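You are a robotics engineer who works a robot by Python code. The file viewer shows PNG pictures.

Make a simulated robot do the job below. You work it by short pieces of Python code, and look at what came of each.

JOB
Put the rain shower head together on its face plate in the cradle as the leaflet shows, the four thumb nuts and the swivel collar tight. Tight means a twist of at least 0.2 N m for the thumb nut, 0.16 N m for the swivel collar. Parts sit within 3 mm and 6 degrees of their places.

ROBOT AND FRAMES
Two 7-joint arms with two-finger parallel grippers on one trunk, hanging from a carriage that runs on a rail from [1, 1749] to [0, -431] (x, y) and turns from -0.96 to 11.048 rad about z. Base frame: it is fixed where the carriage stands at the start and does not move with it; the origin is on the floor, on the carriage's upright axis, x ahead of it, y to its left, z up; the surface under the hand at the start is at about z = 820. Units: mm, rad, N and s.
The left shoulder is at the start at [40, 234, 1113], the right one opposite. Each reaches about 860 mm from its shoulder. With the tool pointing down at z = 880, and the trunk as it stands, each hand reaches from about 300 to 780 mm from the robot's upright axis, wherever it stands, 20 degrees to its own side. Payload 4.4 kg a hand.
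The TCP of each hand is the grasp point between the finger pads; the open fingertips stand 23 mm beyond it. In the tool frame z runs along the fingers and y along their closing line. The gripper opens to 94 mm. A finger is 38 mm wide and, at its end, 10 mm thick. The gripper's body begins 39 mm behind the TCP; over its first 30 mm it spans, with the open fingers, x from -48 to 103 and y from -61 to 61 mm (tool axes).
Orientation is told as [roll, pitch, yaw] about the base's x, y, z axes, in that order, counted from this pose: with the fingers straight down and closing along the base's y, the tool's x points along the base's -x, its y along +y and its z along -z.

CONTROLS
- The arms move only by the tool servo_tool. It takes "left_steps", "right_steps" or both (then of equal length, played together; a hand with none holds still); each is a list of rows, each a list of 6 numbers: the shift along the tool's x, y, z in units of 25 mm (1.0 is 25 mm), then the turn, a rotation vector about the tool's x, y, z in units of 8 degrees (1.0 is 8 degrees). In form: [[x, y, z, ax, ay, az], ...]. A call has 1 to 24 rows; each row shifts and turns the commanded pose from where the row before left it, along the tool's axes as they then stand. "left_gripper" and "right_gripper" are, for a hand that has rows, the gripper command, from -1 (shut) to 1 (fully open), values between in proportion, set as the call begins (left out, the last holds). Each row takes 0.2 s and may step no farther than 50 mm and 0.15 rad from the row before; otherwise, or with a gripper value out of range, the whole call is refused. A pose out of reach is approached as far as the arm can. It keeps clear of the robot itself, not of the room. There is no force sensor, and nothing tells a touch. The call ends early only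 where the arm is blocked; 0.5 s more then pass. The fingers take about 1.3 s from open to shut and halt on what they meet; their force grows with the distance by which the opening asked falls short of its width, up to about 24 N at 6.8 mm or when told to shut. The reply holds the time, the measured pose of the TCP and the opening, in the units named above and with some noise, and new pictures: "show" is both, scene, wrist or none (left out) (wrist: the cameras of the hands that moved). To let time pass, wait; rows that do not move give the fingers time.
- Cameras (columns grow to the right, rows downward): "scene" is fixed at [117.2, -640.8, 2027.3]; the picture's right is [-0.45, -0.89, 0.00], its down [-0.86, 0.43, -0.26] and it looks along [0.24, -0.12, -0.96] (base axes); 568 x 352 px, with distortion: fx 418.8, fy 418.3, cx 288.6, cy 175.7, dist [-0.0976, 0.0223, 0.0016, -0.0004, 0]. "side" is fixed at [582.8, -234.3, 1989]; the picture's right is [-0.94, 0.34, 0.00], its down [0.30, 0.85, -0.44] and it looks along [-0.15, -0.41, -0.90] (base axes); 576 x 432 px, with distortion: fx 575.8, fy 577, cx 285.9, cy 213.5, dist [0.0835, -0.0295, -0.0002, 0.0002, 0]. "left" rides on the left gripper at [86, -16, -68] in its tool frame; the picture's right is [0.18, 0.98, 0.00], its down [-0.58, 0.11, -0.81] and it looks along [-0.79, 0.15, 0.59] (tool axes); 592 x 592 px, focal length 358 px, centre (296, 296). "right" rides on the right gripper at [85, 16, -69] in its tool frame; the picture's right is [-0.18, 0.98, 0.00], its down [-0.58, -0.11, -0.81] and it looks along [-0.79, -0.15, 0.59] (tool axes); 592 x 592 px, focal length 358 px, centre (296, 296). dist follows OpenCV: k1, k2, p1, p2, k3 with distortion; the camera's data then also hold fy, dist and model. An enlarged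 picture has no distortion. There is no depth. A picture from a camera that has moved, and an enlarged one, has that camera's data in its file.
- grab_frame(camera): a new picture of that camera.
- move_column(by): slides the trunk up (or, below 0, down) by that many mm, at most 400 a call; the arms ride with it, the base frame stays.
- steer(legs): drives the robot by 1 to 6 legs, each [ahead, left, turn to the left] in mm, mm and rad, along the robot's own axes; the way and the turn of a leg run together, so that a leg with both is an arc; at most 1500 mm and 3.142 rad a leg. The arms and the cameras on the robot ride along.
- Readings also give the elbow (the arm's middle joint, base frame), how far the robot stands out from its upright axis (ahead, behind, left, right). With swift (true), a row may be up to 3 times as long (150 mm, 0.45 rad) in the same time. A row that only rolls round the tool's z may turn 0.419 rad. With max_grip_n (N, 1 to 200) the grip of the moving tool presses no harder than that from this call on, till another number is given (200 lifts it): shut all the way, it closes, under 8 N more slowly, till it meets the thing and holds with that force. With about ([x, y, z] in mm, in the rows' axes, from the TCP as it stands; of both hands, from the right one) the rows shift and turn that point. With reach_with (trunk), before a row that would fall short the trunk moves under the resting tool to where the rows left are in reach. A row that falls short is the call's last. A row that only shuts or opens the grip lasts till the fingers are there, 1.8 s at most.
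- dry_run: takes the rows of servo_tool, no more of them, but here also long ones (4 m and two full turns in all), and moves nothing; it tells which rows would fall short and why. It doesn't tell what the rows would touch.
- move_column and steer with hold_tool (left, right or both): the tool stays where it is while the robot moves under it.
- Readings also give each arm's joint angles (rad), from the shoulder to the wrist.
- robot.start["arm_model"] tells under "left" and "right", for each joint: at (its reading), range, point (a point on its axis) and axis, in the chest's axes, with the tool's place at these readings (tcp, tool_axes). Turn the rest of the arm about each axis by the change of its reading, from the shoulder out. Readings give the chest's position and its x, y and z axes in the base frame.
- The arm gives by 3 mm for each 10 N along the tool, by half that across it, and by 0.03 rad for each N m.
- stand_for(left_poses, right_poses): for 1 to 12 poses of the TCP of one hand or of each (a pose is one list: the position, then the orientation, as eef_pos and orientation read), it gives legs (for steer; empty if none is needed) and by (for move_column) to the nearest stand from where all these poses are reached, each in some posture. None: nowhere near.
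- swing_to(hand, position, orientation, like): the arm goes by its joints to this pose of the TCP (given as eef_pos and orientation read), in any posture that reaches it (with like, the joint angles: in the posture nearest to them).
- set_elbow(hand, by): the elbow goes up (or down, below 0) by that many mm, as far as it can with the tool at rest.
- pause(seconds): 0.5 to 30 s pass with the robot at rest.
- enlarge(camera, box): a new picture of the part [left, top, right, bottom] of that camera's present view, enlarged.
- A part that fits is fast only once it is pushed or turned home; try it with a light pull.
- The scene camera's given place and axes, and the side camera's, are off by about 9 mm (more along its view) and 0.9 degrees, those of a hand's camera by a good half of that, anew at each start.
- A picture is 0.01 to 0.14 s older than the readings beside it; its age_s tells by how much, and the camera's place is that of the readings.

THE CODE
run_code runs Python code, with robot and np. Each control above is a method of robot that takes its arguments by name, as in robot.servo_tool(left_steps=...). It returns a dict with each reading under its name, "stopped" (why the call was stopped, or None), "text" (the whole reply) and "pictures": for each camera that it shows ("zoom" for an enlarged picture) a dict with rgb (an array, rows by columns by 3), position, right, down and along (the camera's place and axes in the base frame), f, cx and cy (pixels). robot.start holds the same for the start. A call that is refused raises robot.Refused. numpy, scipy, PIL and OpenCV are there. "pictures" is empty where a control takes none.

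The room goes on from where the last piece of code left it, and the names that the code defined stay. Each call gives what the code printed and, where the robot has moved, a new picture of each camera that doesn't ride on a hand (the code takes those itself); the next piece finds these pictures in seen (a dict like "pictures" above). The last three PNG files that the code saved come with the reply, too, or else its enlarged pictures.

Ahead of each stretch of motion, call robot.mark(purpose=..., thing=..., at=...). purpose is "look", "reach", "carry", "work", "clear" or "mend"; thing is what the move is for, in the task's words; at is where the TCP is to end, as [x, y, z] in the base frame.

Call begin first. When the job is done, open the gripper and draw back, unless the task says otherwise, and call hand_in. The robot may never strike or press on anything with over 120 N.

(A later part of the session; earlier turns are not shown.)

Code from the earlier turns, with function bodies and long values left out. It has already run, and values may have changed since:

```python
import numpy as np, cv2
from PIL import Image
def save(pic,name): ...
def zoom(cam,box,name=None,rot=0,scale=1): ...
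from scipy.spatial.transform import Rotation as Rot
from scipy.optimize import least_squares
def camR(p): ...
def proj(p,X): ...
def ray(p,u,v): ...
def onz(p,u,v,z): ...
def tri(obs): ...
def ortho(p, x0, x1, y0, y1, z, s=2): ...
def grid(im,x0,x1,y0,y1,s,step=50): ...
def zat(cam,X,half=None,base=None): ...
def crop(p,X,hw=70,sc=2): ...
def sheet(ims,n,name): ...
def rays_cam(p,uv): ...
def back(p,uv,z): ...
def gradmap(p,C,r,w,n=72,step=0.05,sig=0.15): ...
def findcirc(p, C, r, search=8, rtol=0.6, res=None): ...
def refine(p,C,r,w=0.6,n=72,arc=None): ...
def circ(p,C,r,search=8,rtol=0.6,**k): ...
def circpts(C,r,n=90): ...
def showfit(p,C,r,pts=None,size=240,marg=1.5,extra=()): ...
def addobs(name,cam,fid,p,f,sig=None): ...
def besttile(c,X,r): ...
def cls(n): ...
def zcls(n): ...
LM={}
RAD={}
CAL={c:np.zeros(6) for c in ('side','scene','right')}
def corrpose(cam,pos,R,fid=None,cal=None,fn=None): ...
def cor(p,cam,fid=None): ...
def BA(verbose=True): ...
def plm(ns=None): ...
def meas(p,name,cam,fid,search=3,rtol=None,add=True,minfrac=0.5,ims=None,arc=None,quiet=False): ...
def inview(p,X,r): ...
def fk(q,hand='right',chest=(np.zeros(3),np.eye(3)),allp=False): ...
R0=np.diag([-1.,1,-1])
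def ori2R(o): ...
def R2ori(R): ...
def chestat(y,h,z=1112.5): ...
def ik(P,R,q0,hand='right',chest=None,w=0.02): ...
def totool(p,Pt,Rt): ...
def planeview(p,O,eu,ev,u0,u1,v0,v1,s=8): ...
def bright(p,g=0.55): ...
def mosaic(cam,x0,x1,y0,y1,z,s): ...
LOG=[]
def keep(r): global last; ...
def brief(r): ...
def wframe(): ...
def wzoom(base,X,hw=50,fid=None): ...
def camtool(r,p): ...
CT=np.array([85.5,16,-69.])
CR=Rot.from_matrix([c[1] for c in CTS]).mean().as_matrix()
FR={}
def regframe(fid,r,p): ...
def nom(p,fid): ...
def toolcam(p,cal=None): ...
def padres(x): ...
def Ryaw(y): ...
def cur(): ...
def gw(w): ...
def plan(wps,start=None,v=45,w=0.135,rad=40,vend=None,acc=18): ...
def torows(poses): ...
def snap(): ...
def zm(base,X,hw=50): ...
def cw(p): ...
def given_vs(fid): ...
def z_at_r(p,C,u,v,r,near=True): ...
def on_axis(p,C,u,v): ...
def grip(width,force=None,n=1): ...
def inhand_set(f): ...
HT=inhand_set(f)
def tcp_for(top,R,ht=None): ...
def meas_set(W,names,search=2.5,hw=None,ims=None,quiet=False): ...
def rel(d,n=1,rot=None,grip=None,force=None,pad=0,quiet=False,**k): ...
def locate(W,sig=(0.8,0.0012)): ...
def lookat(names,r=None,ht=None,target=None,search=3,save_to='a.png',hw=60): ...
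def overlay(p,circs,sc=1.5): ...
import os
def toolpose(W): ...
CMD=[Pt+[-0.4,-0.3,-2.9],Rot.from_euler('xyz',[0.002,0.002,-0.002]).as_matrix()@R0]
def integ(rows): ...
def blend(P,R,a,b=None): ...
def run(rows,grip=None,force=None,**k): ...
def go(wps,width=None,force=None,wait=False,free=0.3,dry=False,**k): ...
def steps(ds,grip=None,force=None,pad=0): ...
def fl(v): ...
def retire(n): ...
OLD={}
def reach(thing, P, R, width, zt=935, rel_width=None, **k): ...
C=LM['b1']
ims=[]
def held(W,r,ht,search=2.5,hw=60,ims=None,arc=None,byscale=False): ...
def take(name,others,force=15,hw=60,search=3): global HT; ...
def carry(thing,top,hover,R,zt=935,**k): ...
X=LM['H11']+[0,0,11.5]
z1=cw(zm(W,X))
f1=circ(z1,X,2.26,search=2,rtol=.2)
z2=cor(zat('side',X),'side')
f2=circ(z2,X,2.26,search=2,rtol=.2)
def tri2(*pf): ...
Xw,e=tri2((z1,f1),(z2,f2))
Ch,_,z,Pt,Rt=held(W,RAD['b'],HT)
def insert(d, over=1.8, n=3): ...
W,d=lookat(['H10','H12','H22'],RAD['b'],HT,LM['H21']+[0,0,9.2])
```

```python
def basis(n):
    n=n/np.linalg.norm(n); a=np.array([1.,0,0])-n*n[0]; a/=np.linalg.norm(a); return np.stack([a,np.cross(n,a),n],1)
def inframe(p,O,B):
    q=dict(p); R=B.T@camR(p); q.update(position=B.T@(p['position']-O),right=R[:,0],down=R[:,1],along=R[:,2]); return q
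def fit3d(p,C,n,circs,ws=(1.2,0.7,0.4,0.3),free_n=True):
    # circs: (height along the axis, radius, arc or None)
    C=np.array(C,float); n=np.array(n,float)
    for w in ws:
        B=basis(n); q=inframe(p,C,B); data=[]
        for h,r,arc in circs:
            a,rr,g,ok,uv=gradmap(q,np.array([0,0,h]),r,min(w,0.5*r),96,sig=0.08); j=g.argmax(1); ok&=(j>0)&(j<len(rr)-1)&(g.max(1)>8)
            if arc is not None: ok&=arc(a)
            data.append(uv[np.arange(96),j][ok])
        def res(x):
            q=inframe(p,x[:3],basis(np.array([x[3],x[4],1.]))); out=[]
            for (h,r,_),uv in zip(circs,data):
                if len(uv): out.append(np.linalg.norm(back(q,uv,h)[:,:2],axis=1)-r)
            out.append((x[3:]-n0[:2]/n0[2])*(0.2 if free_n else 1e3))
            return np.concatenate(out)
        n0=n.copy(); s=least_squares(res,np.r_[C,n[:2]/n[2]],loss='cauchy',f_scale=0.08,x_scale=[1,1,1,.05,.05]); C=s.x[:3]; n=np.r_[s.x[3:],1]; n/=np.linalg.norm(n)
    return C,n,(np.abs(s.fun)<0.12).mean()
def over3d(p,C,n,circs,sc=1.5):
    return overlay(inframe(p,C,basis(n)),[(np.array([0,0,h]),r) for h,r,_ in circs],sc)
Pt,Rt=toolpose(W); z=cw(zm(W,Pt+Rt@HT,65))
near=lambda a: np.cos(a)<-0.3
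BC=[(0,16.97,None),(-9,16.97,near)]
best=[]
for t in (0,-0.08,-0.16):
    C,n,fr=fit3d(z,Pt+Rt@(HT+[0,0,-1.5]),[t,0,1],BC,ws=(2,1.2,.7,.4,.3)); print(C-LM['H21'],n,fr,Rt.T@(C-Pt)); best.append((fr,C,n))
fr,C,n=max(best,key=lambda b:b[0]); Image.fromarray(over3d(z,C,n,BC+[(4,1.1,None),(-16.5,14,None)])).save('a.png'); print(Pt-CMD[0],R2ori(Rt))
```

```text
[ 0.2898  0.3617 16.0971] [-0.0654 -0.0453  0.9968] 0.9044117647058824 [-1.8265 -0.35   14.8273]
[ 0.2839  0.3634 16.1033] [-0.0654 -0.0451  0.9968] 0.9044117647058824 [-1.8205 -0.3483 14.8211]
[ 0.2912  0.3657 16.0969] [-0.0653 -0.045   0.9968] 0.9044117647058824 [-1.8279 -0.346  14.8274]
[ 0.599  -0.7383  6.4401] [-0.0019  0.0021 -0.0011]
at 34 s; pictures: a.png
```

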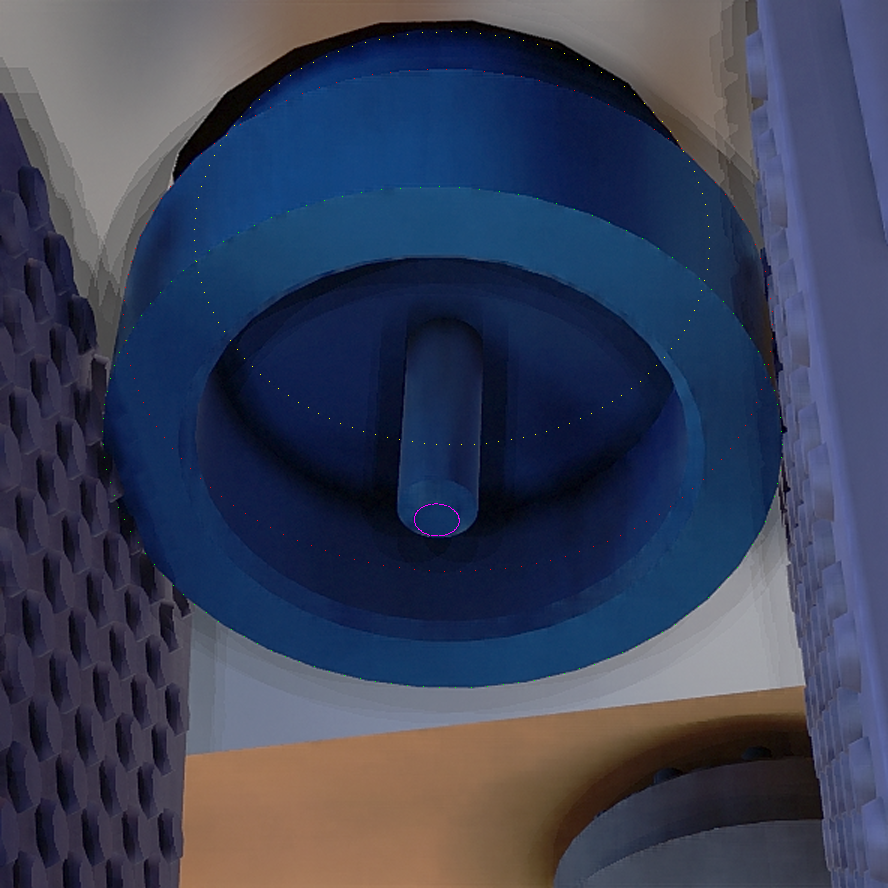

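```python
robot.mark(purpose='mend',thing='blue cup',at=fl(Pt+[-1.3,-1,-7]))
HN=Rt.T@n; HT=Rt.T@(C-Pt)
steps([[0,0,4],[-0.6,-0.5,7],[-1.2,-0.9,7.5]],pad=1)
def look3d(names,circs,target,depth,hw=65,search=3,ws=(1.2,.7,.4,.3)):
    global HT,HN
    W=snap(); meas_set(W,names,search=search,quiet=True); locate(W); Pt,Rt=toolpose(W)
    z=cw(zm(W,Pt+Rt@(HT+[0,0,3]),hw)); C,n,fr=fit3d(z,Pt+Rt@HT,Rt@HN,circs,ws=ws)
    print('top-target',(C-target).round(2),'n',n.round(3),'fr',round(fr,2),'in tool',(Rt.T@(C-Pt)).round(2),'end-target',(C-depth*n-target)[:2].round(2),'act-cmd',(Pt-CMD[0]).round(2))
    HT=Rt.T@(C-Pt); HN=Rt.T@n
    sheet([cv2.resize(W['rgb'],(592,592)),over3d(z,C,n,circs,1)],2,'a.png')
    return W,C,n
W,C,n=look3d(['H10','H12','H22'],BC,LM['H21']+[0,0,9.2],16.5)
```

```text
steps: meas-cmd [2.1 0.6 0.2] w 32.7 t 35.2
frame 14 n 3 corr [-0.51  0.73  0.22] [-0.0001  0.0002  0.0005] maxres 0.9
top-target [-0.07  1.6   8.83] n [-0.068 -0.047  0.997] fr 0.9 in tool [-1.64 -0.32 14.38] end-target [1.06 2.38] act-cmd [1.63 1.38 0.43]
at 35 s; pictures: scene, side, a.png
```

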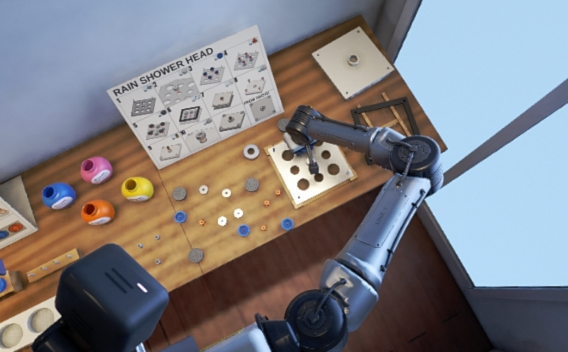

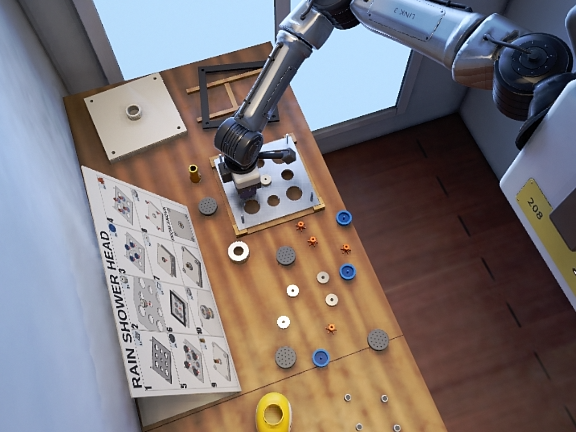

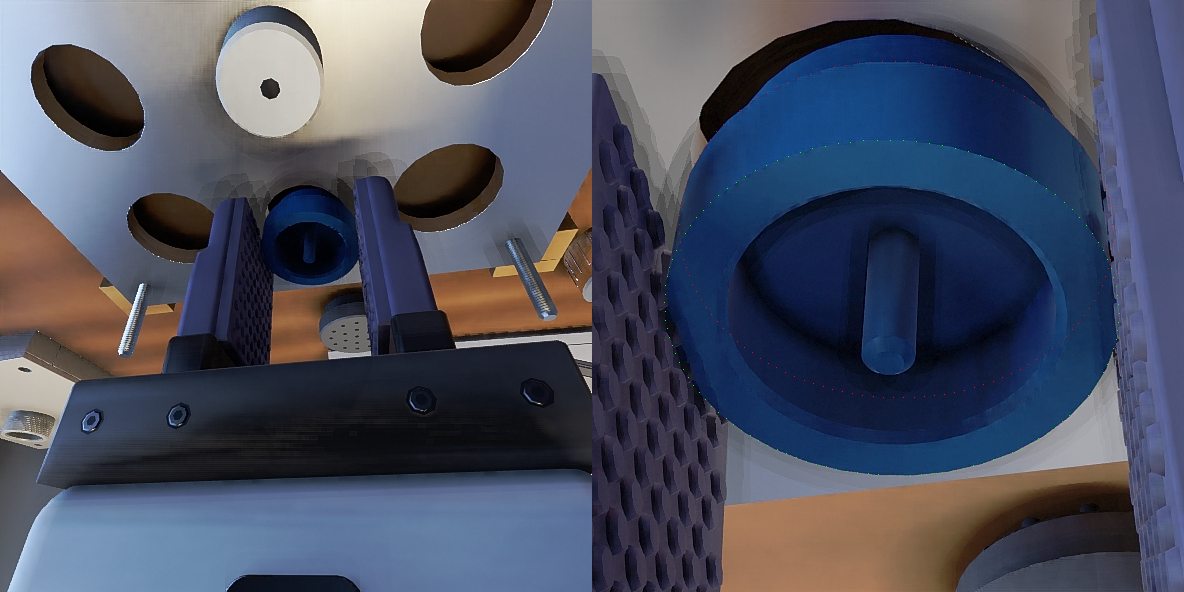

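```python
steps([[0,0,0]],pad=2)
W,C,n=look3d(['H10','H12','H22'],BC,LM['H21']+[0,0,9.2],16.5)
for l in LOG[-8:]: print(l['time'],l['right_eef_pos'],l['right_orientation'],l['chest position'],l['right_joint angles'])
```

```text
steps: meas-cmd [2.  0.6 0.1] w 32.7 t 35.9
frame 15 n 3 corr [-0.6   0.52  0.27] [-0.      0.0002  0.0003] maxres 0.8
top-target [-0.28  1.38  8.8 ] n [-0.067 -0.047  0.997] fr 0.88 in tool [-1.62 -0.31 14.35] end-target [0.83 2.15] act-cmd [1.43 1.15 0.37]
24.7 [407.4, -850.6, 867.2] [0.004, 0.003, -0.001] [-0.2, -414.9, 1275.0] [1.203, 1.232, -1.847, 1.792, 1.281, -1.0, 0.663]
25.7 [409.4, -852.1, 863.4] [0.004, 0.003, -0.001] [-0.1, -414.6, 1275.1] [1.199, 1.229, -1.848, 1.787, 1.279, -0.993, 0.661]
28.8 [527.7, -550.6, 856.6] [0.004, 0.003, -0.001] [-0.2, -414.6, 1274.9] [1.22, 0.494, -1.777, 1.485, 1.278, -1.185, 1.08]
30.1 [527.6, -551.6, 857.9] [0.003, 0.001, 0.006] [-0.5, -414.9, 1274.5] [1.22, 0.494, -1.775, 1.484, 1.278, -1.183, 1.07]
33.0 [457.7, -851.8, 875.6] [-0.003, 0.002, -0.001] [-0.7, -414.7, 1271.2] [1.248, 1.15, -1.822, 1.662, 1.365, -1.049, 0.583]
34.3 [460.4, -849.9, 869.3] [-0.002, 0.002, -0.001] [-0.5, -415.8, 1271.1] [1.232, 1.133, -1.819, 1.639, 1.365, -1.035, 0.583]
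35.2 [459.8, -849.7, 870.6] [-0.003, 0.002, -0.001] [-0.2, -414.2, 1270.9] [1.234, 1.136, -1.815, 1.649, 1.358, -1.044, 0.588]
35.9 [459.7, -849.7, 870.5] [-0.003, 0.002, -0.001] [-0.2, -414.2, 1271.0] [1.234, 1.136, -1.815, 1.649, 1.36, -1.042, 0.588]
at 36 s; pictures: scene, side, a.png
```

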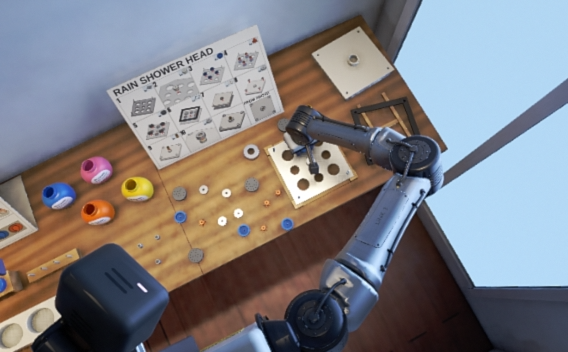

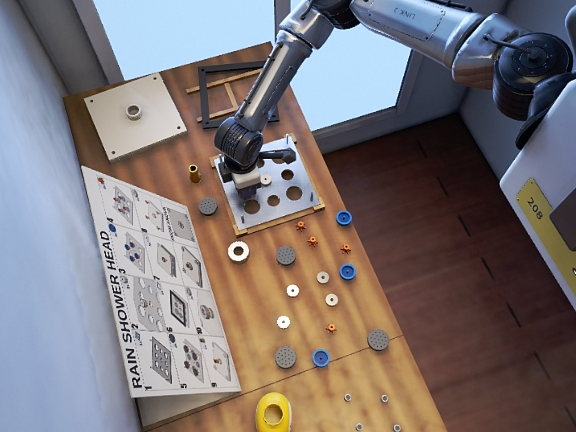

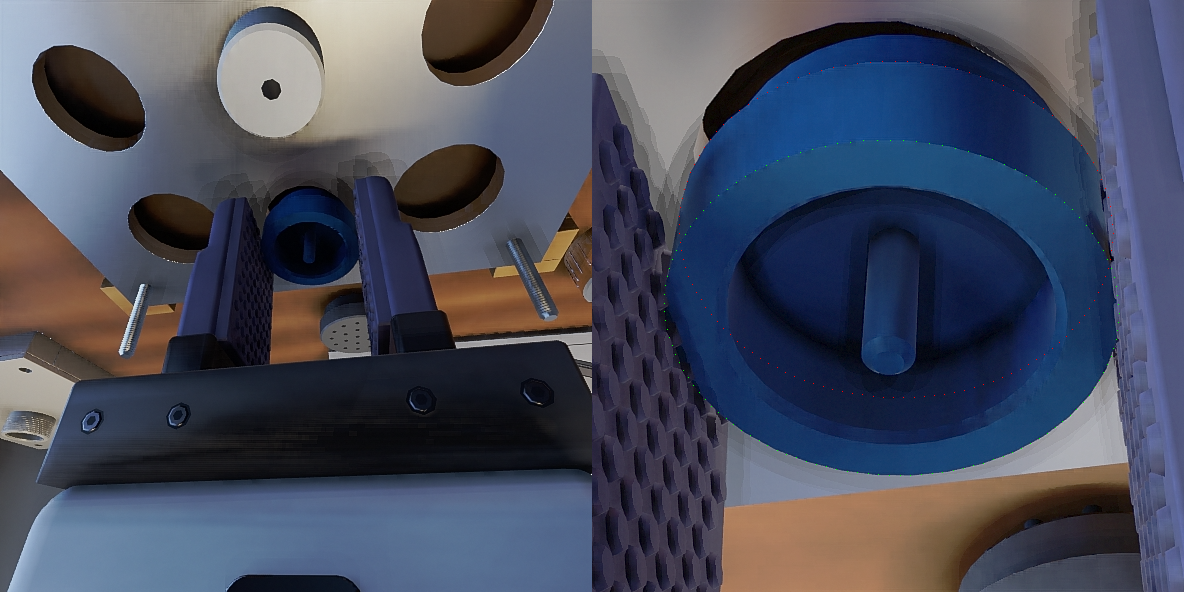

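```python
for l in LOG[2:]: print(l['time'],l['chest position'],Rot.from_matrix(np.array(l['chest axes']).T).as_rotvec().round(4),l['robot x, y, heading'],l['trunk travel left (down, up)'])
r=keep(robot.pause(seconds=1.5))
W,C,n=look3d(['H10','H12','H22'],BC,LM['H21']+[0,0,9.2],16.5)
l=LOG[-1]; print(l['time'],l['chest position'],Rot.from_matrix(np.array(l['chest axes']).T).as_rotvec().round(4),l['right_joint angles'])
os.remove('a.png'); save(dict(rgb=W['rgb'][::8,::8]),'a.png')
```

```text
12.3 [0.1, -414.9, 1274.6] [ 0.      0.     -0.0008] [-2.6, -418.3, 0.001] [-412.0, 358.0]
15.0 [-0.7, -414.9, 1275.9] [ 0.     -0.0001 -0.0008] [-2.6, -418.3, 0.001] [-412.0, 358.0]
16.2 [0.1, -414.8, 1274.0] [ 0.     -0.0001 -0.0008] [-2.6, -418.3, 0.001] [-412.0, 358.0]
17.8 [-0.0, -414.8, 1274.0] [ 0.      0.     -0.0008] [-2.6, -418.3, 0.001] [-412.0, 358.0]
20.5 [-0.0, -414.8, 1274.3] [ 0.     -0.0001 -0.0008] [-2.6, -418.3, 0.001] [-412.0, 358.0]
21.2 [-0.1, -414.8, 1274.3] [-0.      0.0001 -0.0008] [-2.6, -418.3, 0.001] [-412.0, 358.0]
21.7 [-0.0, -414.8, 1274.3] [ 0.      0.     -0.0008] [-2.6, -418.3, 0.001] [-412.0, 358.0]
22.6 [-0.1, -414.9, 1274.3] [-0.0001  0.0001 -0.0008] [-2.6, -418.3, 0.001] [-412.0, 358.0]
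23.5 [0.2, -415.2, 1274.4] [-0.0004 -0.0002 -0.0008] [-2.6, -418.3, 0.001] [-412.0, 358.0]
24.2 [0.1, -415.1, 1275.4] [-0.0006 -0.0002 -0.0008] [-2.6, -418.3, 0.001] [-412.0, 358.0]
24.7 [-0.2, -414.9, 1275.0] [-0.0004  0.0001 -0.0008] [-2.6, -418.3, 0.001] [-412.0, 358.0]
25.7 [-0.1, -414.6, 1275.1] [ 0.      0.     -0.0007] [-2.6, -418.3, 0.001] [-412.0, 358.0]
28.8 [-0.2, -414.6, 1274.9] [-0.      0.0001 -0.0008] [-2.6, -418.3, 0.001] [-412.0, 358.0]
30.1 [-0.5, -414.9, 1274.5] [ 0.      0.     -0.0008] [-2.6, -418.3, 0.001] [-412.0, 358.0]
33.0 [-0.7, -414.7, 1271.2] [ 0.0001 -0.     -0.0008] [-2.6, -418.3, 0.001] [-412.0, 358.0]
34.3 [-0.5, -415.8, 1271.1] [-0.0007  0.0002 -0.001 ] [-2.6, -418.3, -0.001] [-412.0, 358.0]
35.2 [-0.2, -414.2, 1270.9] [-0.      0.0001 -0.0006] [-2.6, -418.3, 0.001] [-412.0, 358.0]
35.9 [-0.2, -414.2, 1271.0] [ 0.      0.     -0.0008] [-2.6, -418.3, 0.001] [-412.0, 358.0]
frame 16 n 3 corr [-0.6   0.51  0.24] [0.     0.0001 0.0002] maxres 0.7
top-target [-0.27  1.36  8.77] n [-0.068 -0.047  0.997] fr 0.89 in tool [-1.62 -0.31 14.36] end-target [0.84 2.13] act-cmd [1.44 1.13 0.35]
37.4 [-0.2, -414.2, 1271.0] [ 0.      0.     -0.0008] [1.234, 1.136, -1.815, 1.649, 1.36, -1.042, 0.588]
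at 37 s; pictures: scene, side, a.png
```

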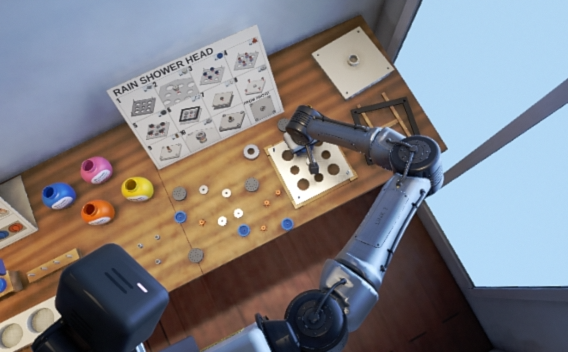

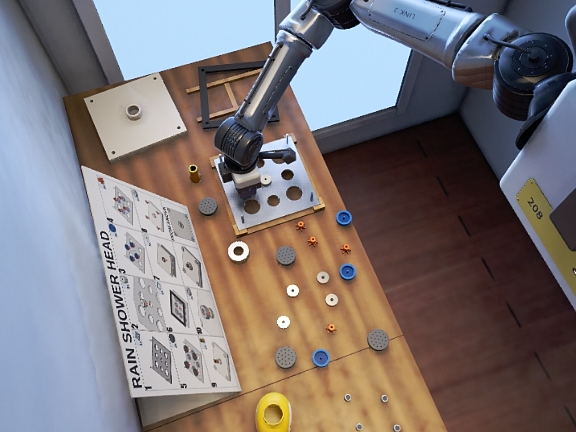

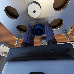

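```python
steps([[-0.8,-2.0,0]],pad=2)
W,C,n=look3d(['H10','H12','H22'],BC,LM['H21']+[0,0,9.2],16.5); print(last['right_joint angles'],last['chest position'])
```

```text
steps: meas-cmd [2.2 2.  0.4] w 32.7 t 38.1
frame 17 n 3 corr [-0.9  -0.63 -0.08] [-0.0003  0.0002  0.0002] maxres 1.1
top-target [-1.19 -0.4   8.76] n [-0.067 -0.047  0.997] fr 0.9 in tool [-1.62 -0.3  14.35] end-target [-0.08  0.38] act-cmd [1.33 1.37 0.33]
[1.234, 1.14, -1.815, 1.649, 1.36, -1.042, 0.585] [-0.2, -414.2, 1271.0]
at 38 s; pictures: scene, side, a.png
```

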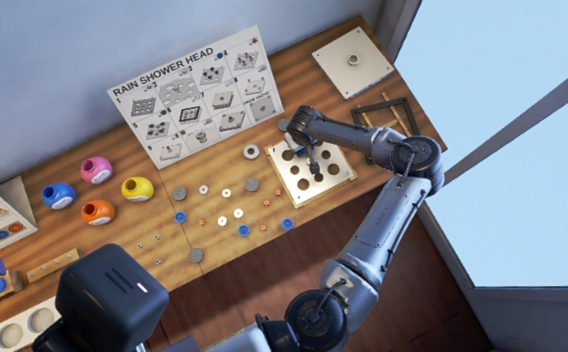

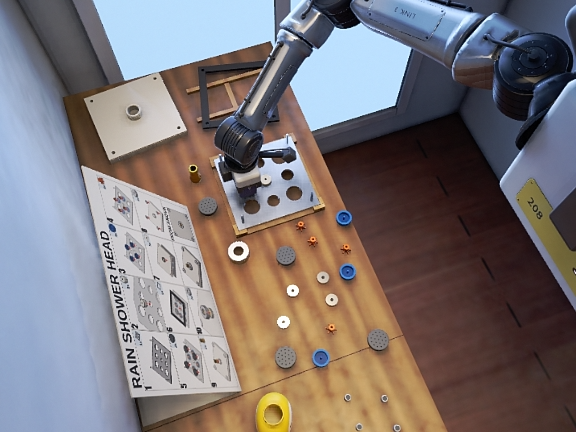

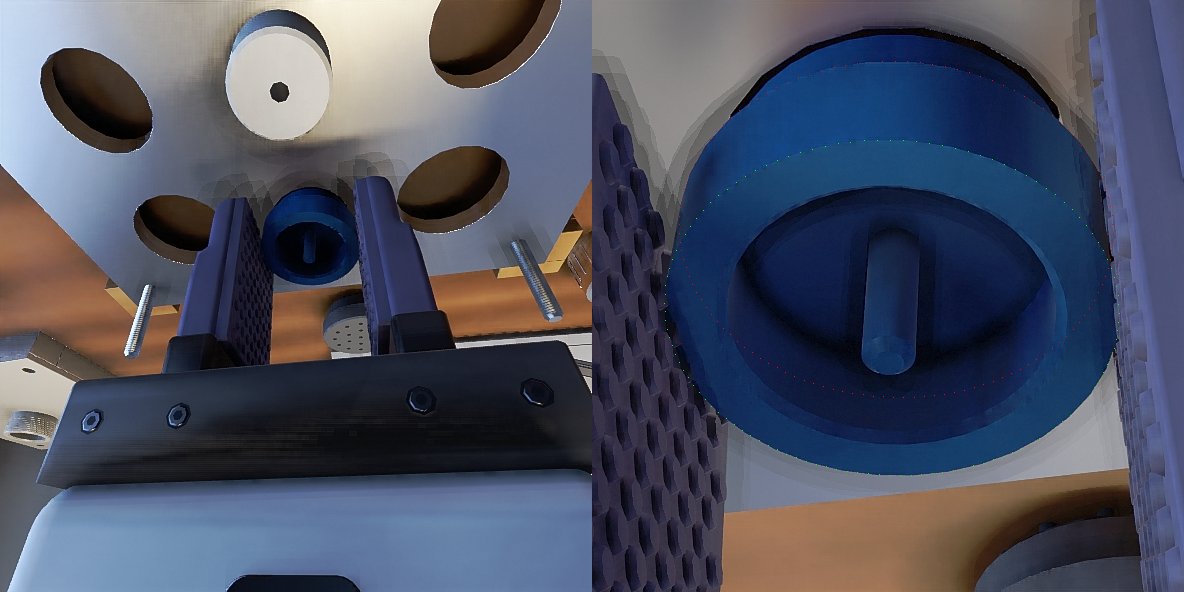

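```python
steps([[0,-0.2,-1.5],[0.1,-0.2,-3.5],[0.3,0,-6],[0.6,0.1,-8.5]],pad=2)
W,C,n=look3d(['H10','H12','H22'],BC,LM['H21']+[0,0,9.2],16.5); print(last['right_joint angles'],last['chest position'])
```

```text
steps: meas-cmd [2.4 1.  0.9] w 32.7 t 39.4
frame 18 n 3 corr [-0.92 -0.41  0.04] [-0.0002  0.      0.0005] maxres 1.2
top-target [-0.45 -1.02  0.92] n [-0.065 -0.046  0.997] fr 0.9 in tool [-1.59 -0.29 14.32] end-target [ 0.62 -0.27] act-cmd [1.52 0.63 0.96]
[1.218, 1.129, -1.815, 1.628, 1.358, -1.028, 0.579] [-0.1, -414.3, 1271.1]
at 39 s; pictures: scene, side, a.png
```

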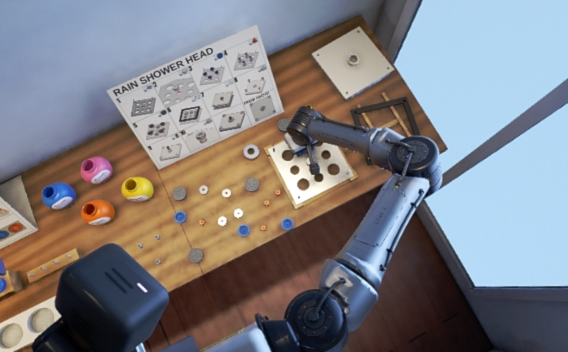

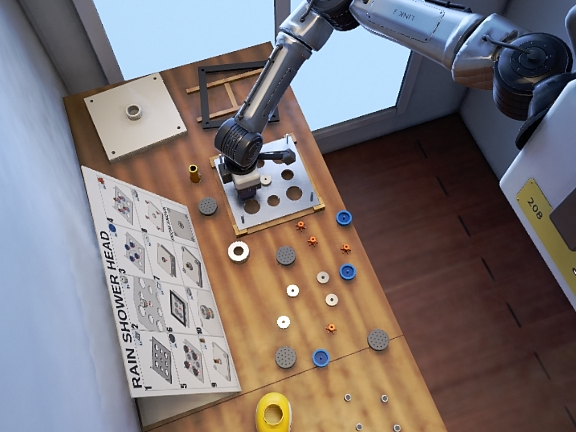

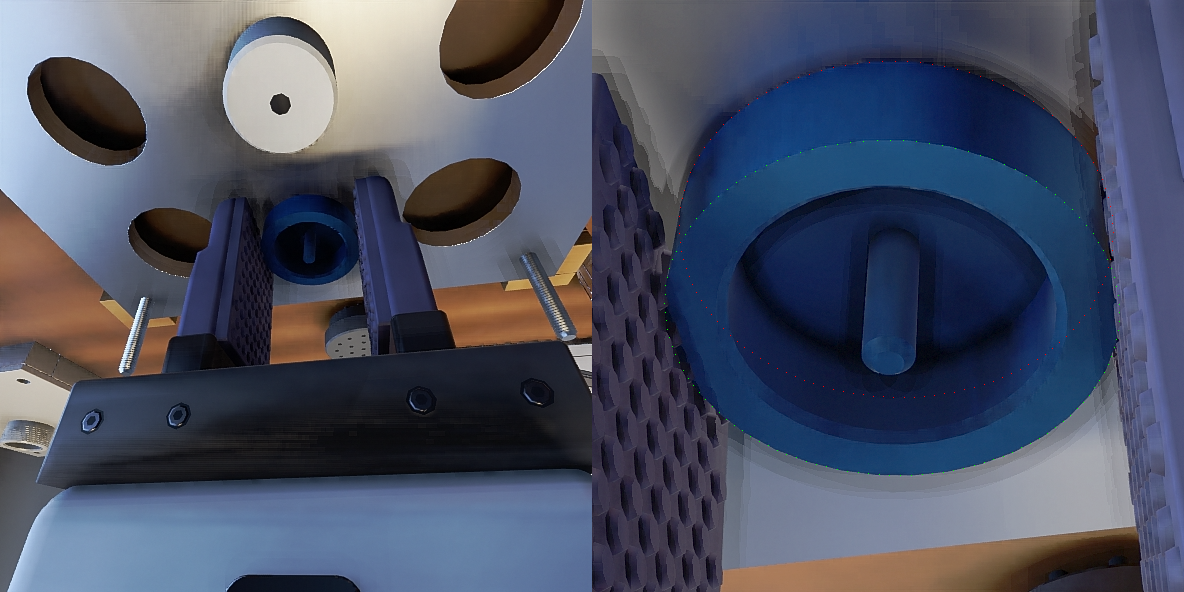

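```python
CMD[0]=CMD[0]+[1.3,0.9,0.35]
def go(wps,width=None,force=None,wait=False,free=0.3,dry=False,settle=0,**k):
    rows=([[0.]*6] if wait else [])+torows(plan(wps,start=tuple(CMD),**k))+[[0.]*6]*settle
    if dry: print(len(rows),robot.dry_run(right_steps=rows[:24])['text']); return
    r=run(rows,None if width is None else gw(width),force)
    print(len(rows),'rows; err',(cur()[0]-CMD[0]).round(1),Rot.from_matrix(cur()[1]@CMD[1].T).as_rotvec().round(3),'t',r['time'],'w',r['right_grip_width'],'q',r['right_joint angles'])
    if free: blend(*cur(),free)
    return r
def seatcheck(name,X,r,cams=('side','scene'),search=2):
    out=[]; ims=[]
    for c in cams:
        z=cor(zat(c,X),c); f=circ(z,X,r,search=search,rtol=max(.15,.02*r),w=min(.6,.4*r)); ims.append(showfit(z,X,r,size=300,marg=2))
        if f and f['frac']>0.7: out.append((z,f)); print(name,c,'offset',(f['C']-X)[:2].round(2),'dr',round(f['r']-r,2),'frac',round(f['frac'],2))
        else: print(name,c,'hidden')
    if len(out)==2:
        Y,e=tri2(*out); print(' 3d offset',(Y-X).round(2),np.round(e,2))
    sheet(ims,2,'seat.png')
C=LM['b2']
reach('blue cup',[C[0],C[1],C[2]+17],Ryaw(0),47)
seatcheck('b1',LM['H21']+[0,0,9.2],16.97)
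W=snap(); save(W,'a.png')
```

```text
grip 46.8 [458.5, -852.0, 862.4] 40.2
15 rows; err [-2.   0.8 -1.9] [-0.003  0.004 -0.001] t 43.7 w 46.8 q [1.173, 0.33, -1.806, 1.679, 1.141, -1.274, 1.461]
b1 side offset [ 0.31 -0.11] dr -0.03 frac 0.97
b1 scene offset [ 0.14 -0.3 ] dr -0.1 frac 0.83
 3d offset [ 0.32 -0.43 -0.43] [0. 0.]
at 44 s; pictures: scene, side, seat.png, a.png
```

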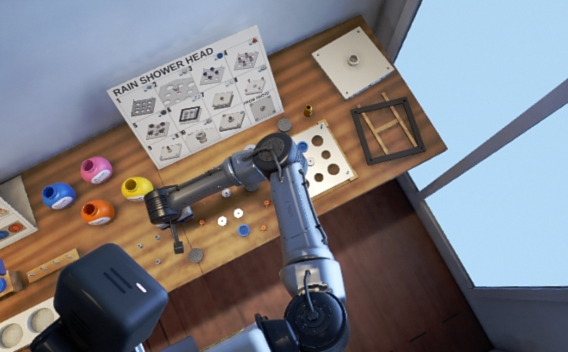

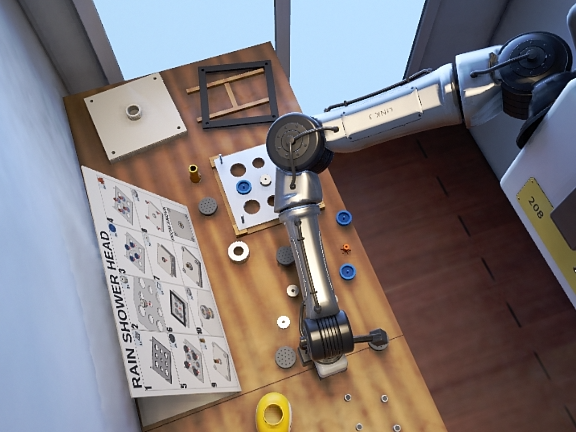

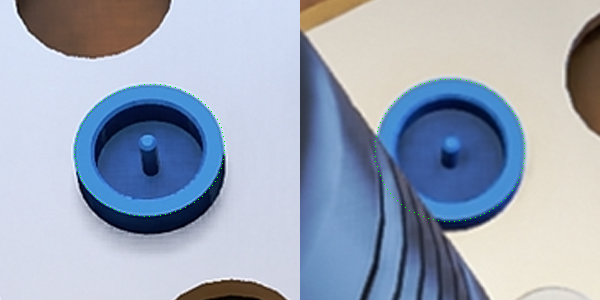

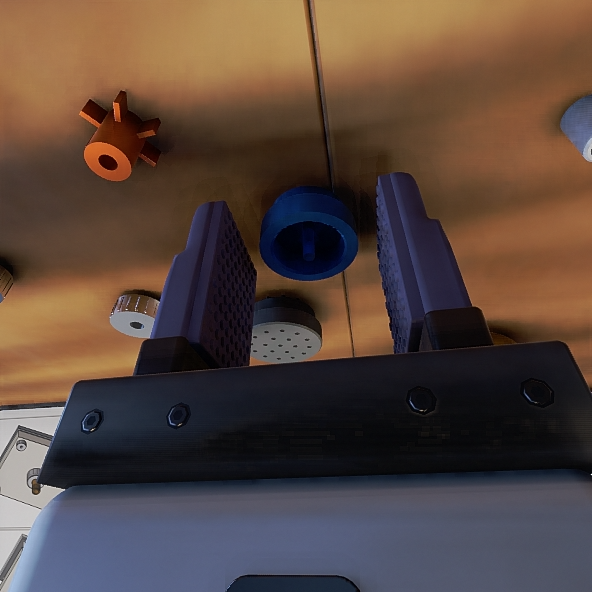

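```python
def take3d(name,others,circs,force=15,hw=65,ws=(2.5,1.2,.7,.4,.3)):
    global HT,HN
    grip(None,force); W=snap()
    if others: meas_set(W,others,quiet=True,search=3.5); locate(W)
    Pt,Rt=toolpose(W); X=LM[name].copy(); t=Rt.T@(X-Pt); t[1]=0; X=Pt+Rt@t
    z=cw(zm(W,X+[0,0,-3],hw)); C,n,fr=fit3d(z,X,[0,0,1],circs,ws=ws)
    print('shift',(C-LM[name]).round(2),'n',n.round(3),'fr',round(fr,2),'in tool',(Rt.T@(C-Pt)).round(2),'act-cmd',(Pt-CMD[0]).round(2))
    HT=Rt.T@(C-Pt); HN=Rt.T@n; retire(name); blend(Pt,Rt,0.6,0.3); Image.fromarray(over3d(z,C,n,circs,1)).save('g.png'); return W
def carry(thing,top,hover,R,zt=935,**k):
    P=np.array(top)-R@HT; robot.mark(purpose='carry',thing=thing,at=fl(P)); P0,Ra=CMD
    return go([([P0[0],P0[1],zt],Ra),([P[0],P[1],zt],R),(P+[0,0,hover],R)],vend=4,settle=3,**k)
take3d('b2',['o1'],BC)
TG=LM['H10']+[0,0,9]
carry('blue cup',TG,7.5+4,Ryaw(0))
NM=['H00','H01','H02','H22']
W,C,n=look3d(['H00','H01','H12'],BC,TG,16.5)
```

```text
grip 33.2 [433.9, -440.8, 855.0] 44.6
frame 20 n 1 corr [ 0.4  -0.25  0.78] [-0.0001 -0.0002  0.    ] maxres 1.0
shift [0.1  0.29 0.01] n [ 0.002 -0.002  1.   ] fr 0.92 in tool [-1.39 -0.1  15.56] act-cmd [-0.66  0.2  -0.85]
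19 rows; err [ 1.7 -1.2  1.1] [-0.002  0.002 -0.001] t 48.5 w 32.9 q [1.192, 1.302, -1.81, 1.714, 1.356, -0.995, 0.487]
frame 21 n 2 corr [-1.22  0.37  0.47] [0.0001 0.0002 0.0003] maxres 1.5
top-target [ 0.48 -0.77 13.07] n [ 0.002 -0.003  1.   ] fr 0.88 in tool [-1.41 -0.09 15.59] end-target [ 0.45 -0.73] act-cmd [-0.02 -0.41  1.25]
at 49 s; pictures: scene, side, g.png, a.png
```

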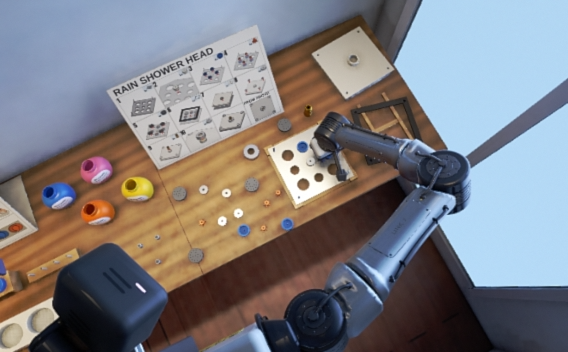

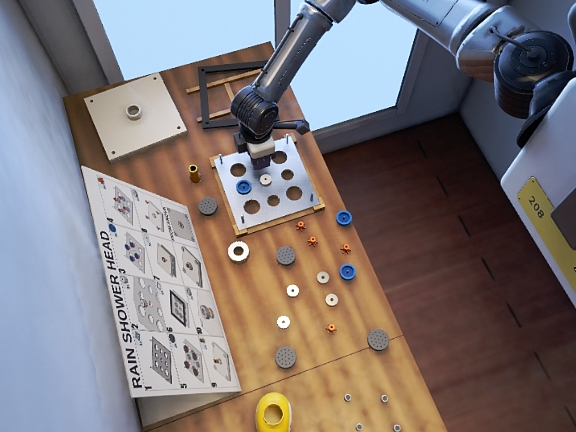

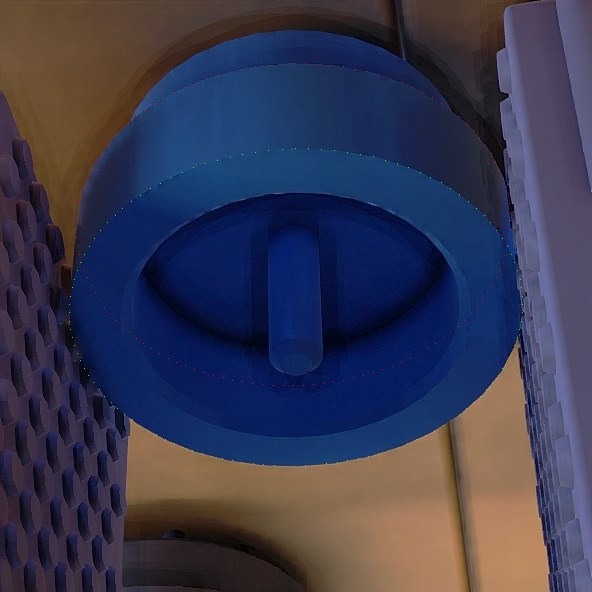

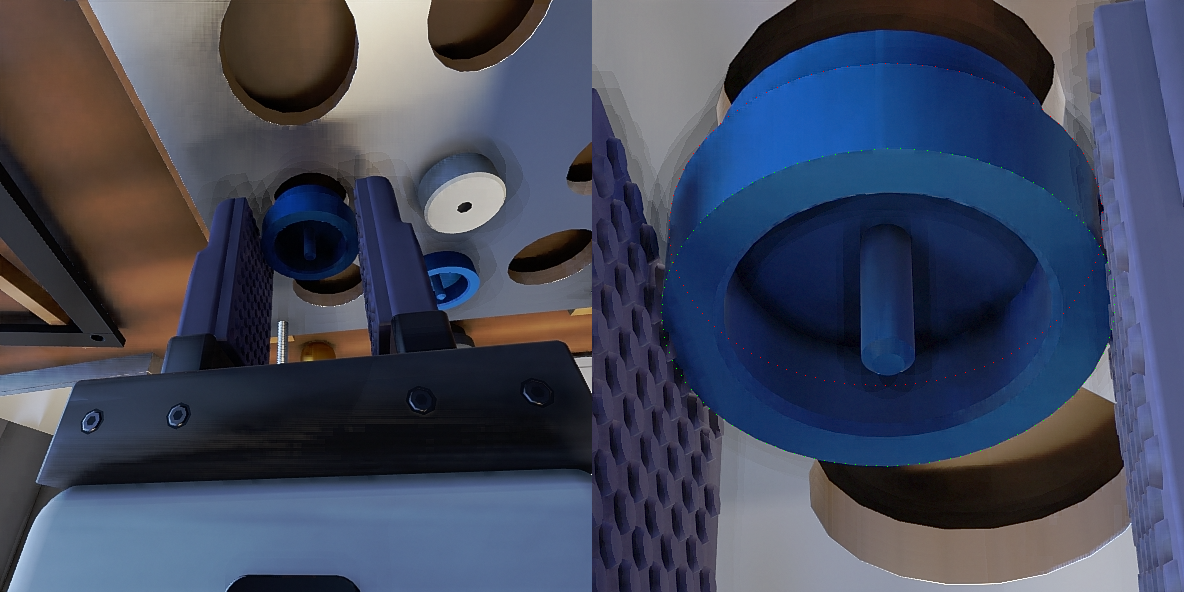

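```python
def hidden(W,X,w,part=None):
    Pt,Rt=toolpose(W); o=Rt.T@(cw(W)['position']-Pt); D=(np.atleast_2d(X)-Pt)@Rt-o
    boxes=[([-20,w/2,-60],[20,w/2+15,23.5]),([-20,-w/2-15,-60],[20,-w/2,23.5]),([-50,-70,-120],[26,70,-36])]+([part] if part else [])
    h=np.zeros(len(D),bool)
    for lo,hi in boxes:
        t1=(np.array(lo)-o)/D; t2=(np.array(hi)-o)/D; a=np.minimum(t1,t2).max(1); b=np.maximum(t1,t2).min(1); h|=(a<b)&(a<1)&(b>0)
    return h
def visible(W,names,part=None,nmax=4,minvis=0.62):
    out=[]
    for n in names:
        pts=circpts(LM[n],RAD[cls(n)],36); q=cw(W); uv=proj(q,pts); front=(pts-q['position'])@q['along']>0
        v=(front&(uv>3).all(1)&(uv<589).all(1)&~hidden(W,pts,FR[W['fid']]['w'],part)).mean()
        if v>=minvis: out.append((v/np.linalg.norm(LM[n]-q['position']),n))
    return [n for _,n in sorted(out,reverse=True)[:nmax]]
def addlm(name,X,r): LM[name]=np.array(X,float); RAD[cls(name)]=r
addlm('whiteS',Xw,2.26)
AV=['H00','H01','H02','H12','H20','H22','whiteS']
def look3d(names,circs,target,depth,hw=65,search=3,ws=(1.2,.7,.4,.3),free_n=True):
    global HT,HN
    W=snap(); r=max(c[1] for c in circs); part=([HT[0]-r,-r,HT[2]-4],[HT[0]+r,r,HT[2]+depth])
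    meas_set(W,visible(W,names,part),search=search,quiet=True); locate(W); Pt,Rt=toolpose(W)
    z=cw(zm(W,Pt+Rt@(HT+[0,0,3]),hw)); C,n,fr=fit3d(z,Pt+Rt@HT,Rt@HN,circs,ws=ws,free_n=free_n)
    print('top-target',(C-target).round(2),'n',n.round(3),'fr',round(fr,2),'in tool',(Rt.T@(C-Pt)).round(2),'end-target',(C-depth*n-target)[:2].round(2),'act-cmd',(Pt-CMD[0]).round(2))
    HT=Rt.T@(C-Pt); HN=Rt.T@n
    sheet([W['rgb'],over3d(z,C,n,circs,1)],2,'a.png')
    return W,C,n
def align(C,n,names,circs,target,depth,mouth,tol=0.4,tries=3,**k):
    # mouth: height of the part's top over its target when its end is about 1 mm over the opening
    for i in range(tries):
        e=(target-(C-depth*n))[:2]; dz=target[2]+mouth-C[2]
        if np.linalg.norm(e)<tol and dz>-1.5: return True,C,n
        dz=min(dz,0) if dz<0.5 else dz
        steps([[e[0],e[1],dz*0.6],[e[0],e[1],dz]] if dz<-2 else [[e[0],e[1],dz]],pad=2)
        W,C,n=look3d(names,circs,target,depth,**k)
    return np.linalg.norm((target-(C-depth*n))[:2])<tol,C,n
def lower(C,n,target,depth,over=1.2):
    e=(target-(C-depth*n))[:2]*0.7; dz=target[2]-C[2]-over
    steps([[e[0],e[1],dz*t] for t in (0.12,0.35,0.68,1)],pad=1)
ok,C,n=align(C,n,AV,BC,TG,16.5,8.8)
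if ok:
    lower(C,n,TG,16.5); W,C,n=look3d(AV,BC,TG,16.5)
```

```text
steps: meas-cmd [ 1.  -1.1  0.9] w 32.9 t 49.4
frame 22 n 3 corr [-0.64 -0.36  0.21] [ 0.0003 -0.0003  0.0005] maxres 0.8
top-target [ 0.4  -1.06  8.64] n [ 0.002 -0.003  1.   ] fr 0.86 in tool [-1.41 -0.08 15.59] end-target [ 0.38 -1.01] act-cmd [ 0.34 -1.43  1.09]
steps: meas-cmd [ 0.8 -0.8  0.4] w 32.9 t 50.1
frame 23 n 3 corr [-0.11 -0.06  0.24] [ 0.0004 -0.0004  0.0007] maxres 0.8
top-target [0.43 0.58 8.2 ] n [ 0.002 -0.003  1.   ] fr 0.87 in tool [-1.39 -0.08 15.58] end-target [0.41 0.62] act-cmd [ 0.77 -0.81  0.63]
steps: meas-cmd [ 1.2 -0.2 -0.2] w 32.9 t 50.8
frame 24 n 3 corr [ 0.   -0.08  0.37] [ 0.0005 -0.0006  0.0008] maxres 0.8
top-target [0.54 0.57 8.35] n [ 0.002 -0.003  1.   ] fr 0.88 in tool [-1.38 -0.08 15.57] end-target [0.52 0.63] act-cmd [ 1.29 -0.2   0.18]
at 51 s; pictures: scene, side, a.png
```

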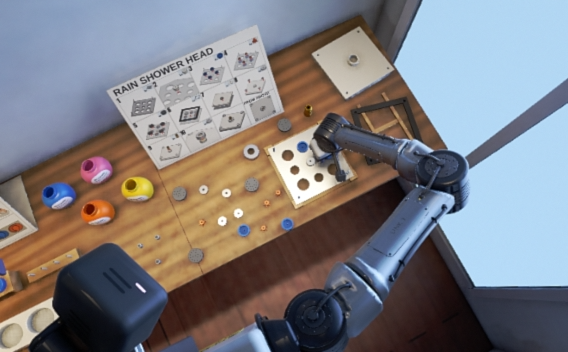

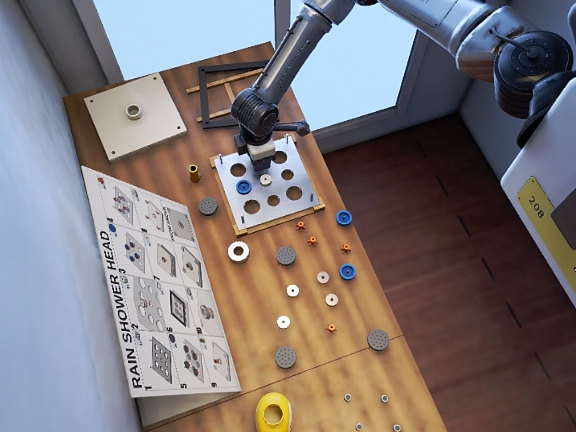

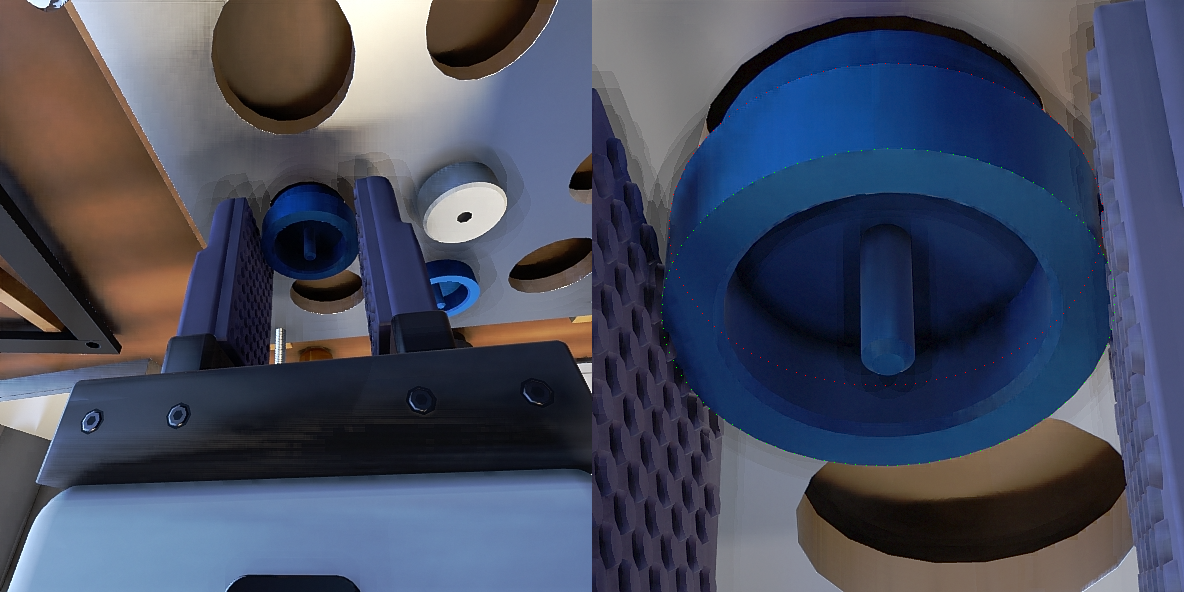

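```python
for l in LOG[-4:]: print(l['right_joint angles'],l['chest position'])
steps([[-0.2,-0.1,-1],[-0.3,-0.2,-3.2]],pad=2)
W,C,n=look3d(AV,BC,TG,16.5); print(last['right_joint angles'],last['chest position'])
```

```text
[1.192, 1.302, -1.81, 1.714, 1.356, -0.995, 0.487] [0.9, -415.6, 1277.0]
[1.183, 1.295, -1.812, 1.703, 1.354, -0.984, 0.487] [0.9, -415.6, 1277.0]
[1.182, 1.293, -1.81, 1.707, 1.353, -0.986, 0.492] [0.9, -415.6, 1277.0]
[1.182, 1.293, -1.81, 1.707, 1.353, -0.984, 0.492] [0.9, -415.6, 1277.0]
steps: meas-cmd [ 0.3 -1.4 -0.4] w 32.9 t 51.7
frame 25 n 3 corr [0.41 1.24 0.24] [ 0.0007 -0.0005  0.0005] maxres 1.6
top-target [-0.27  0.48  4.83] n [ 0.001 -0.003  1.   ] fr 0.89 in tool [-1.36 -0.08 15.55] end-target [-0.3   0.54] act-cmd [ 0.79 -0.08 -0.16]
[1.175, 1.29, -1.812, 1.702, 1.347, -0.977, 0.494] [0.9, -415.7, 1277.0]
at 52 s; pictures: scene, side, a.png
```

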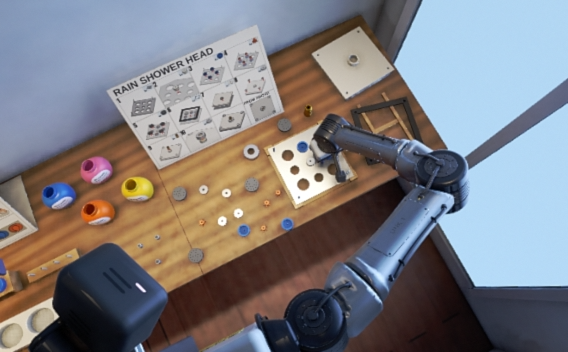

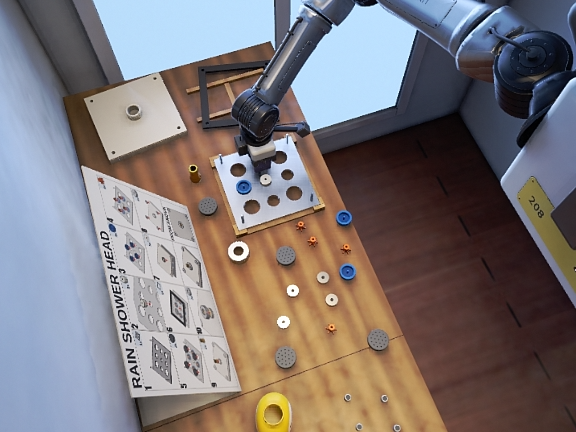

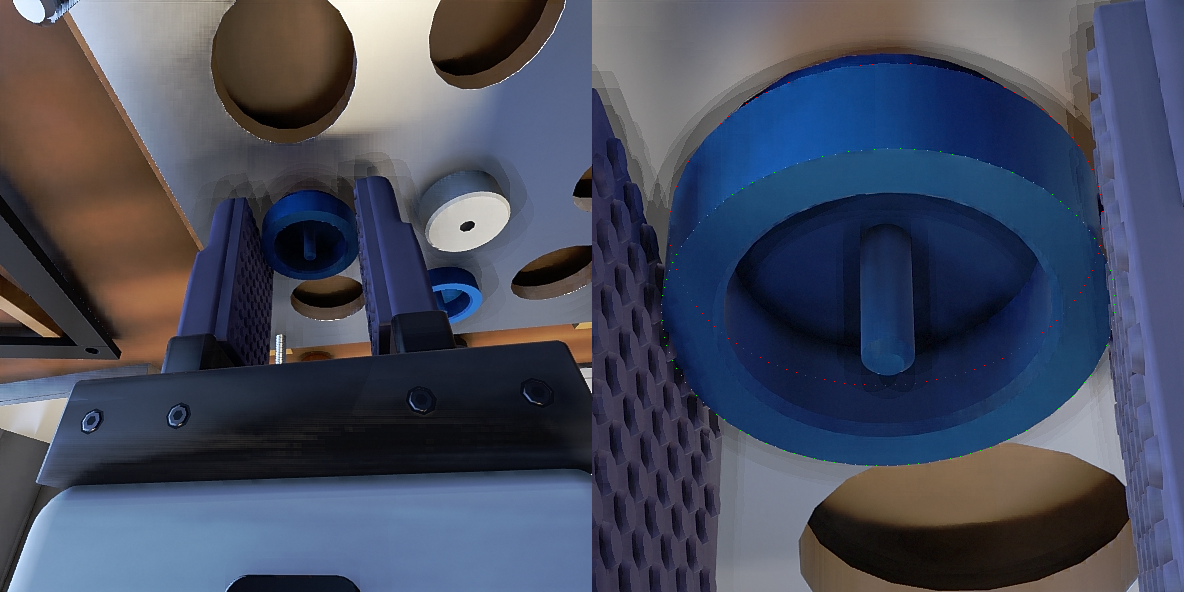

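```python
Pt,Rt=toolpose(W); blend(Pt,Rt,0.6,0.3)
steps([[0,0,-2.5],[0,0,-5.8]],pad=1)
W,C,n=look3d(AV,BC,TG,16.5)
if abs((C-TG)[2])<0.7:
    C=LM['b3']
    reach('blue cup',[C[0],C[1],C[2]+17.5],Ryaw(0),47)
    seatcheck('b2',TG,16.97)
    W=snap(); save(W,'a.png')
```

```text
steps: meas-cmd [-0.1 -1.5  0.8] w 32.9 t 52.4
frame 26 n 4 corr [0.24 0.54 0.49] [ 0.0006 -0.0012  0.0012] maxres 1.1
top-target [-0.4  -0.26  0.48] n [ 0.001 -0.004  1.   ] fr 0.84 in tool [-1.33 -0.08 15.51] end-target [-0.42 -0.2 ] act-cmd [ 0.21 -0.78  1.35]
grip 47.3 [407.8, -903.2, 861.4] 53.4
13 rows; err [ 1.1 -0.8  0.1] [ 0.005 -0.001  0.   ] t 56.5 w 47.3 q [1.093, 0.789, -1.885, 2.18, 0.89, -1.269, 1.553]
b2 side offset [-0.31 -0.01] dr -0.04 frac 0.96
b2 scene hidden
at 56 s; pictures: scene, side, seat.png, a.png
```

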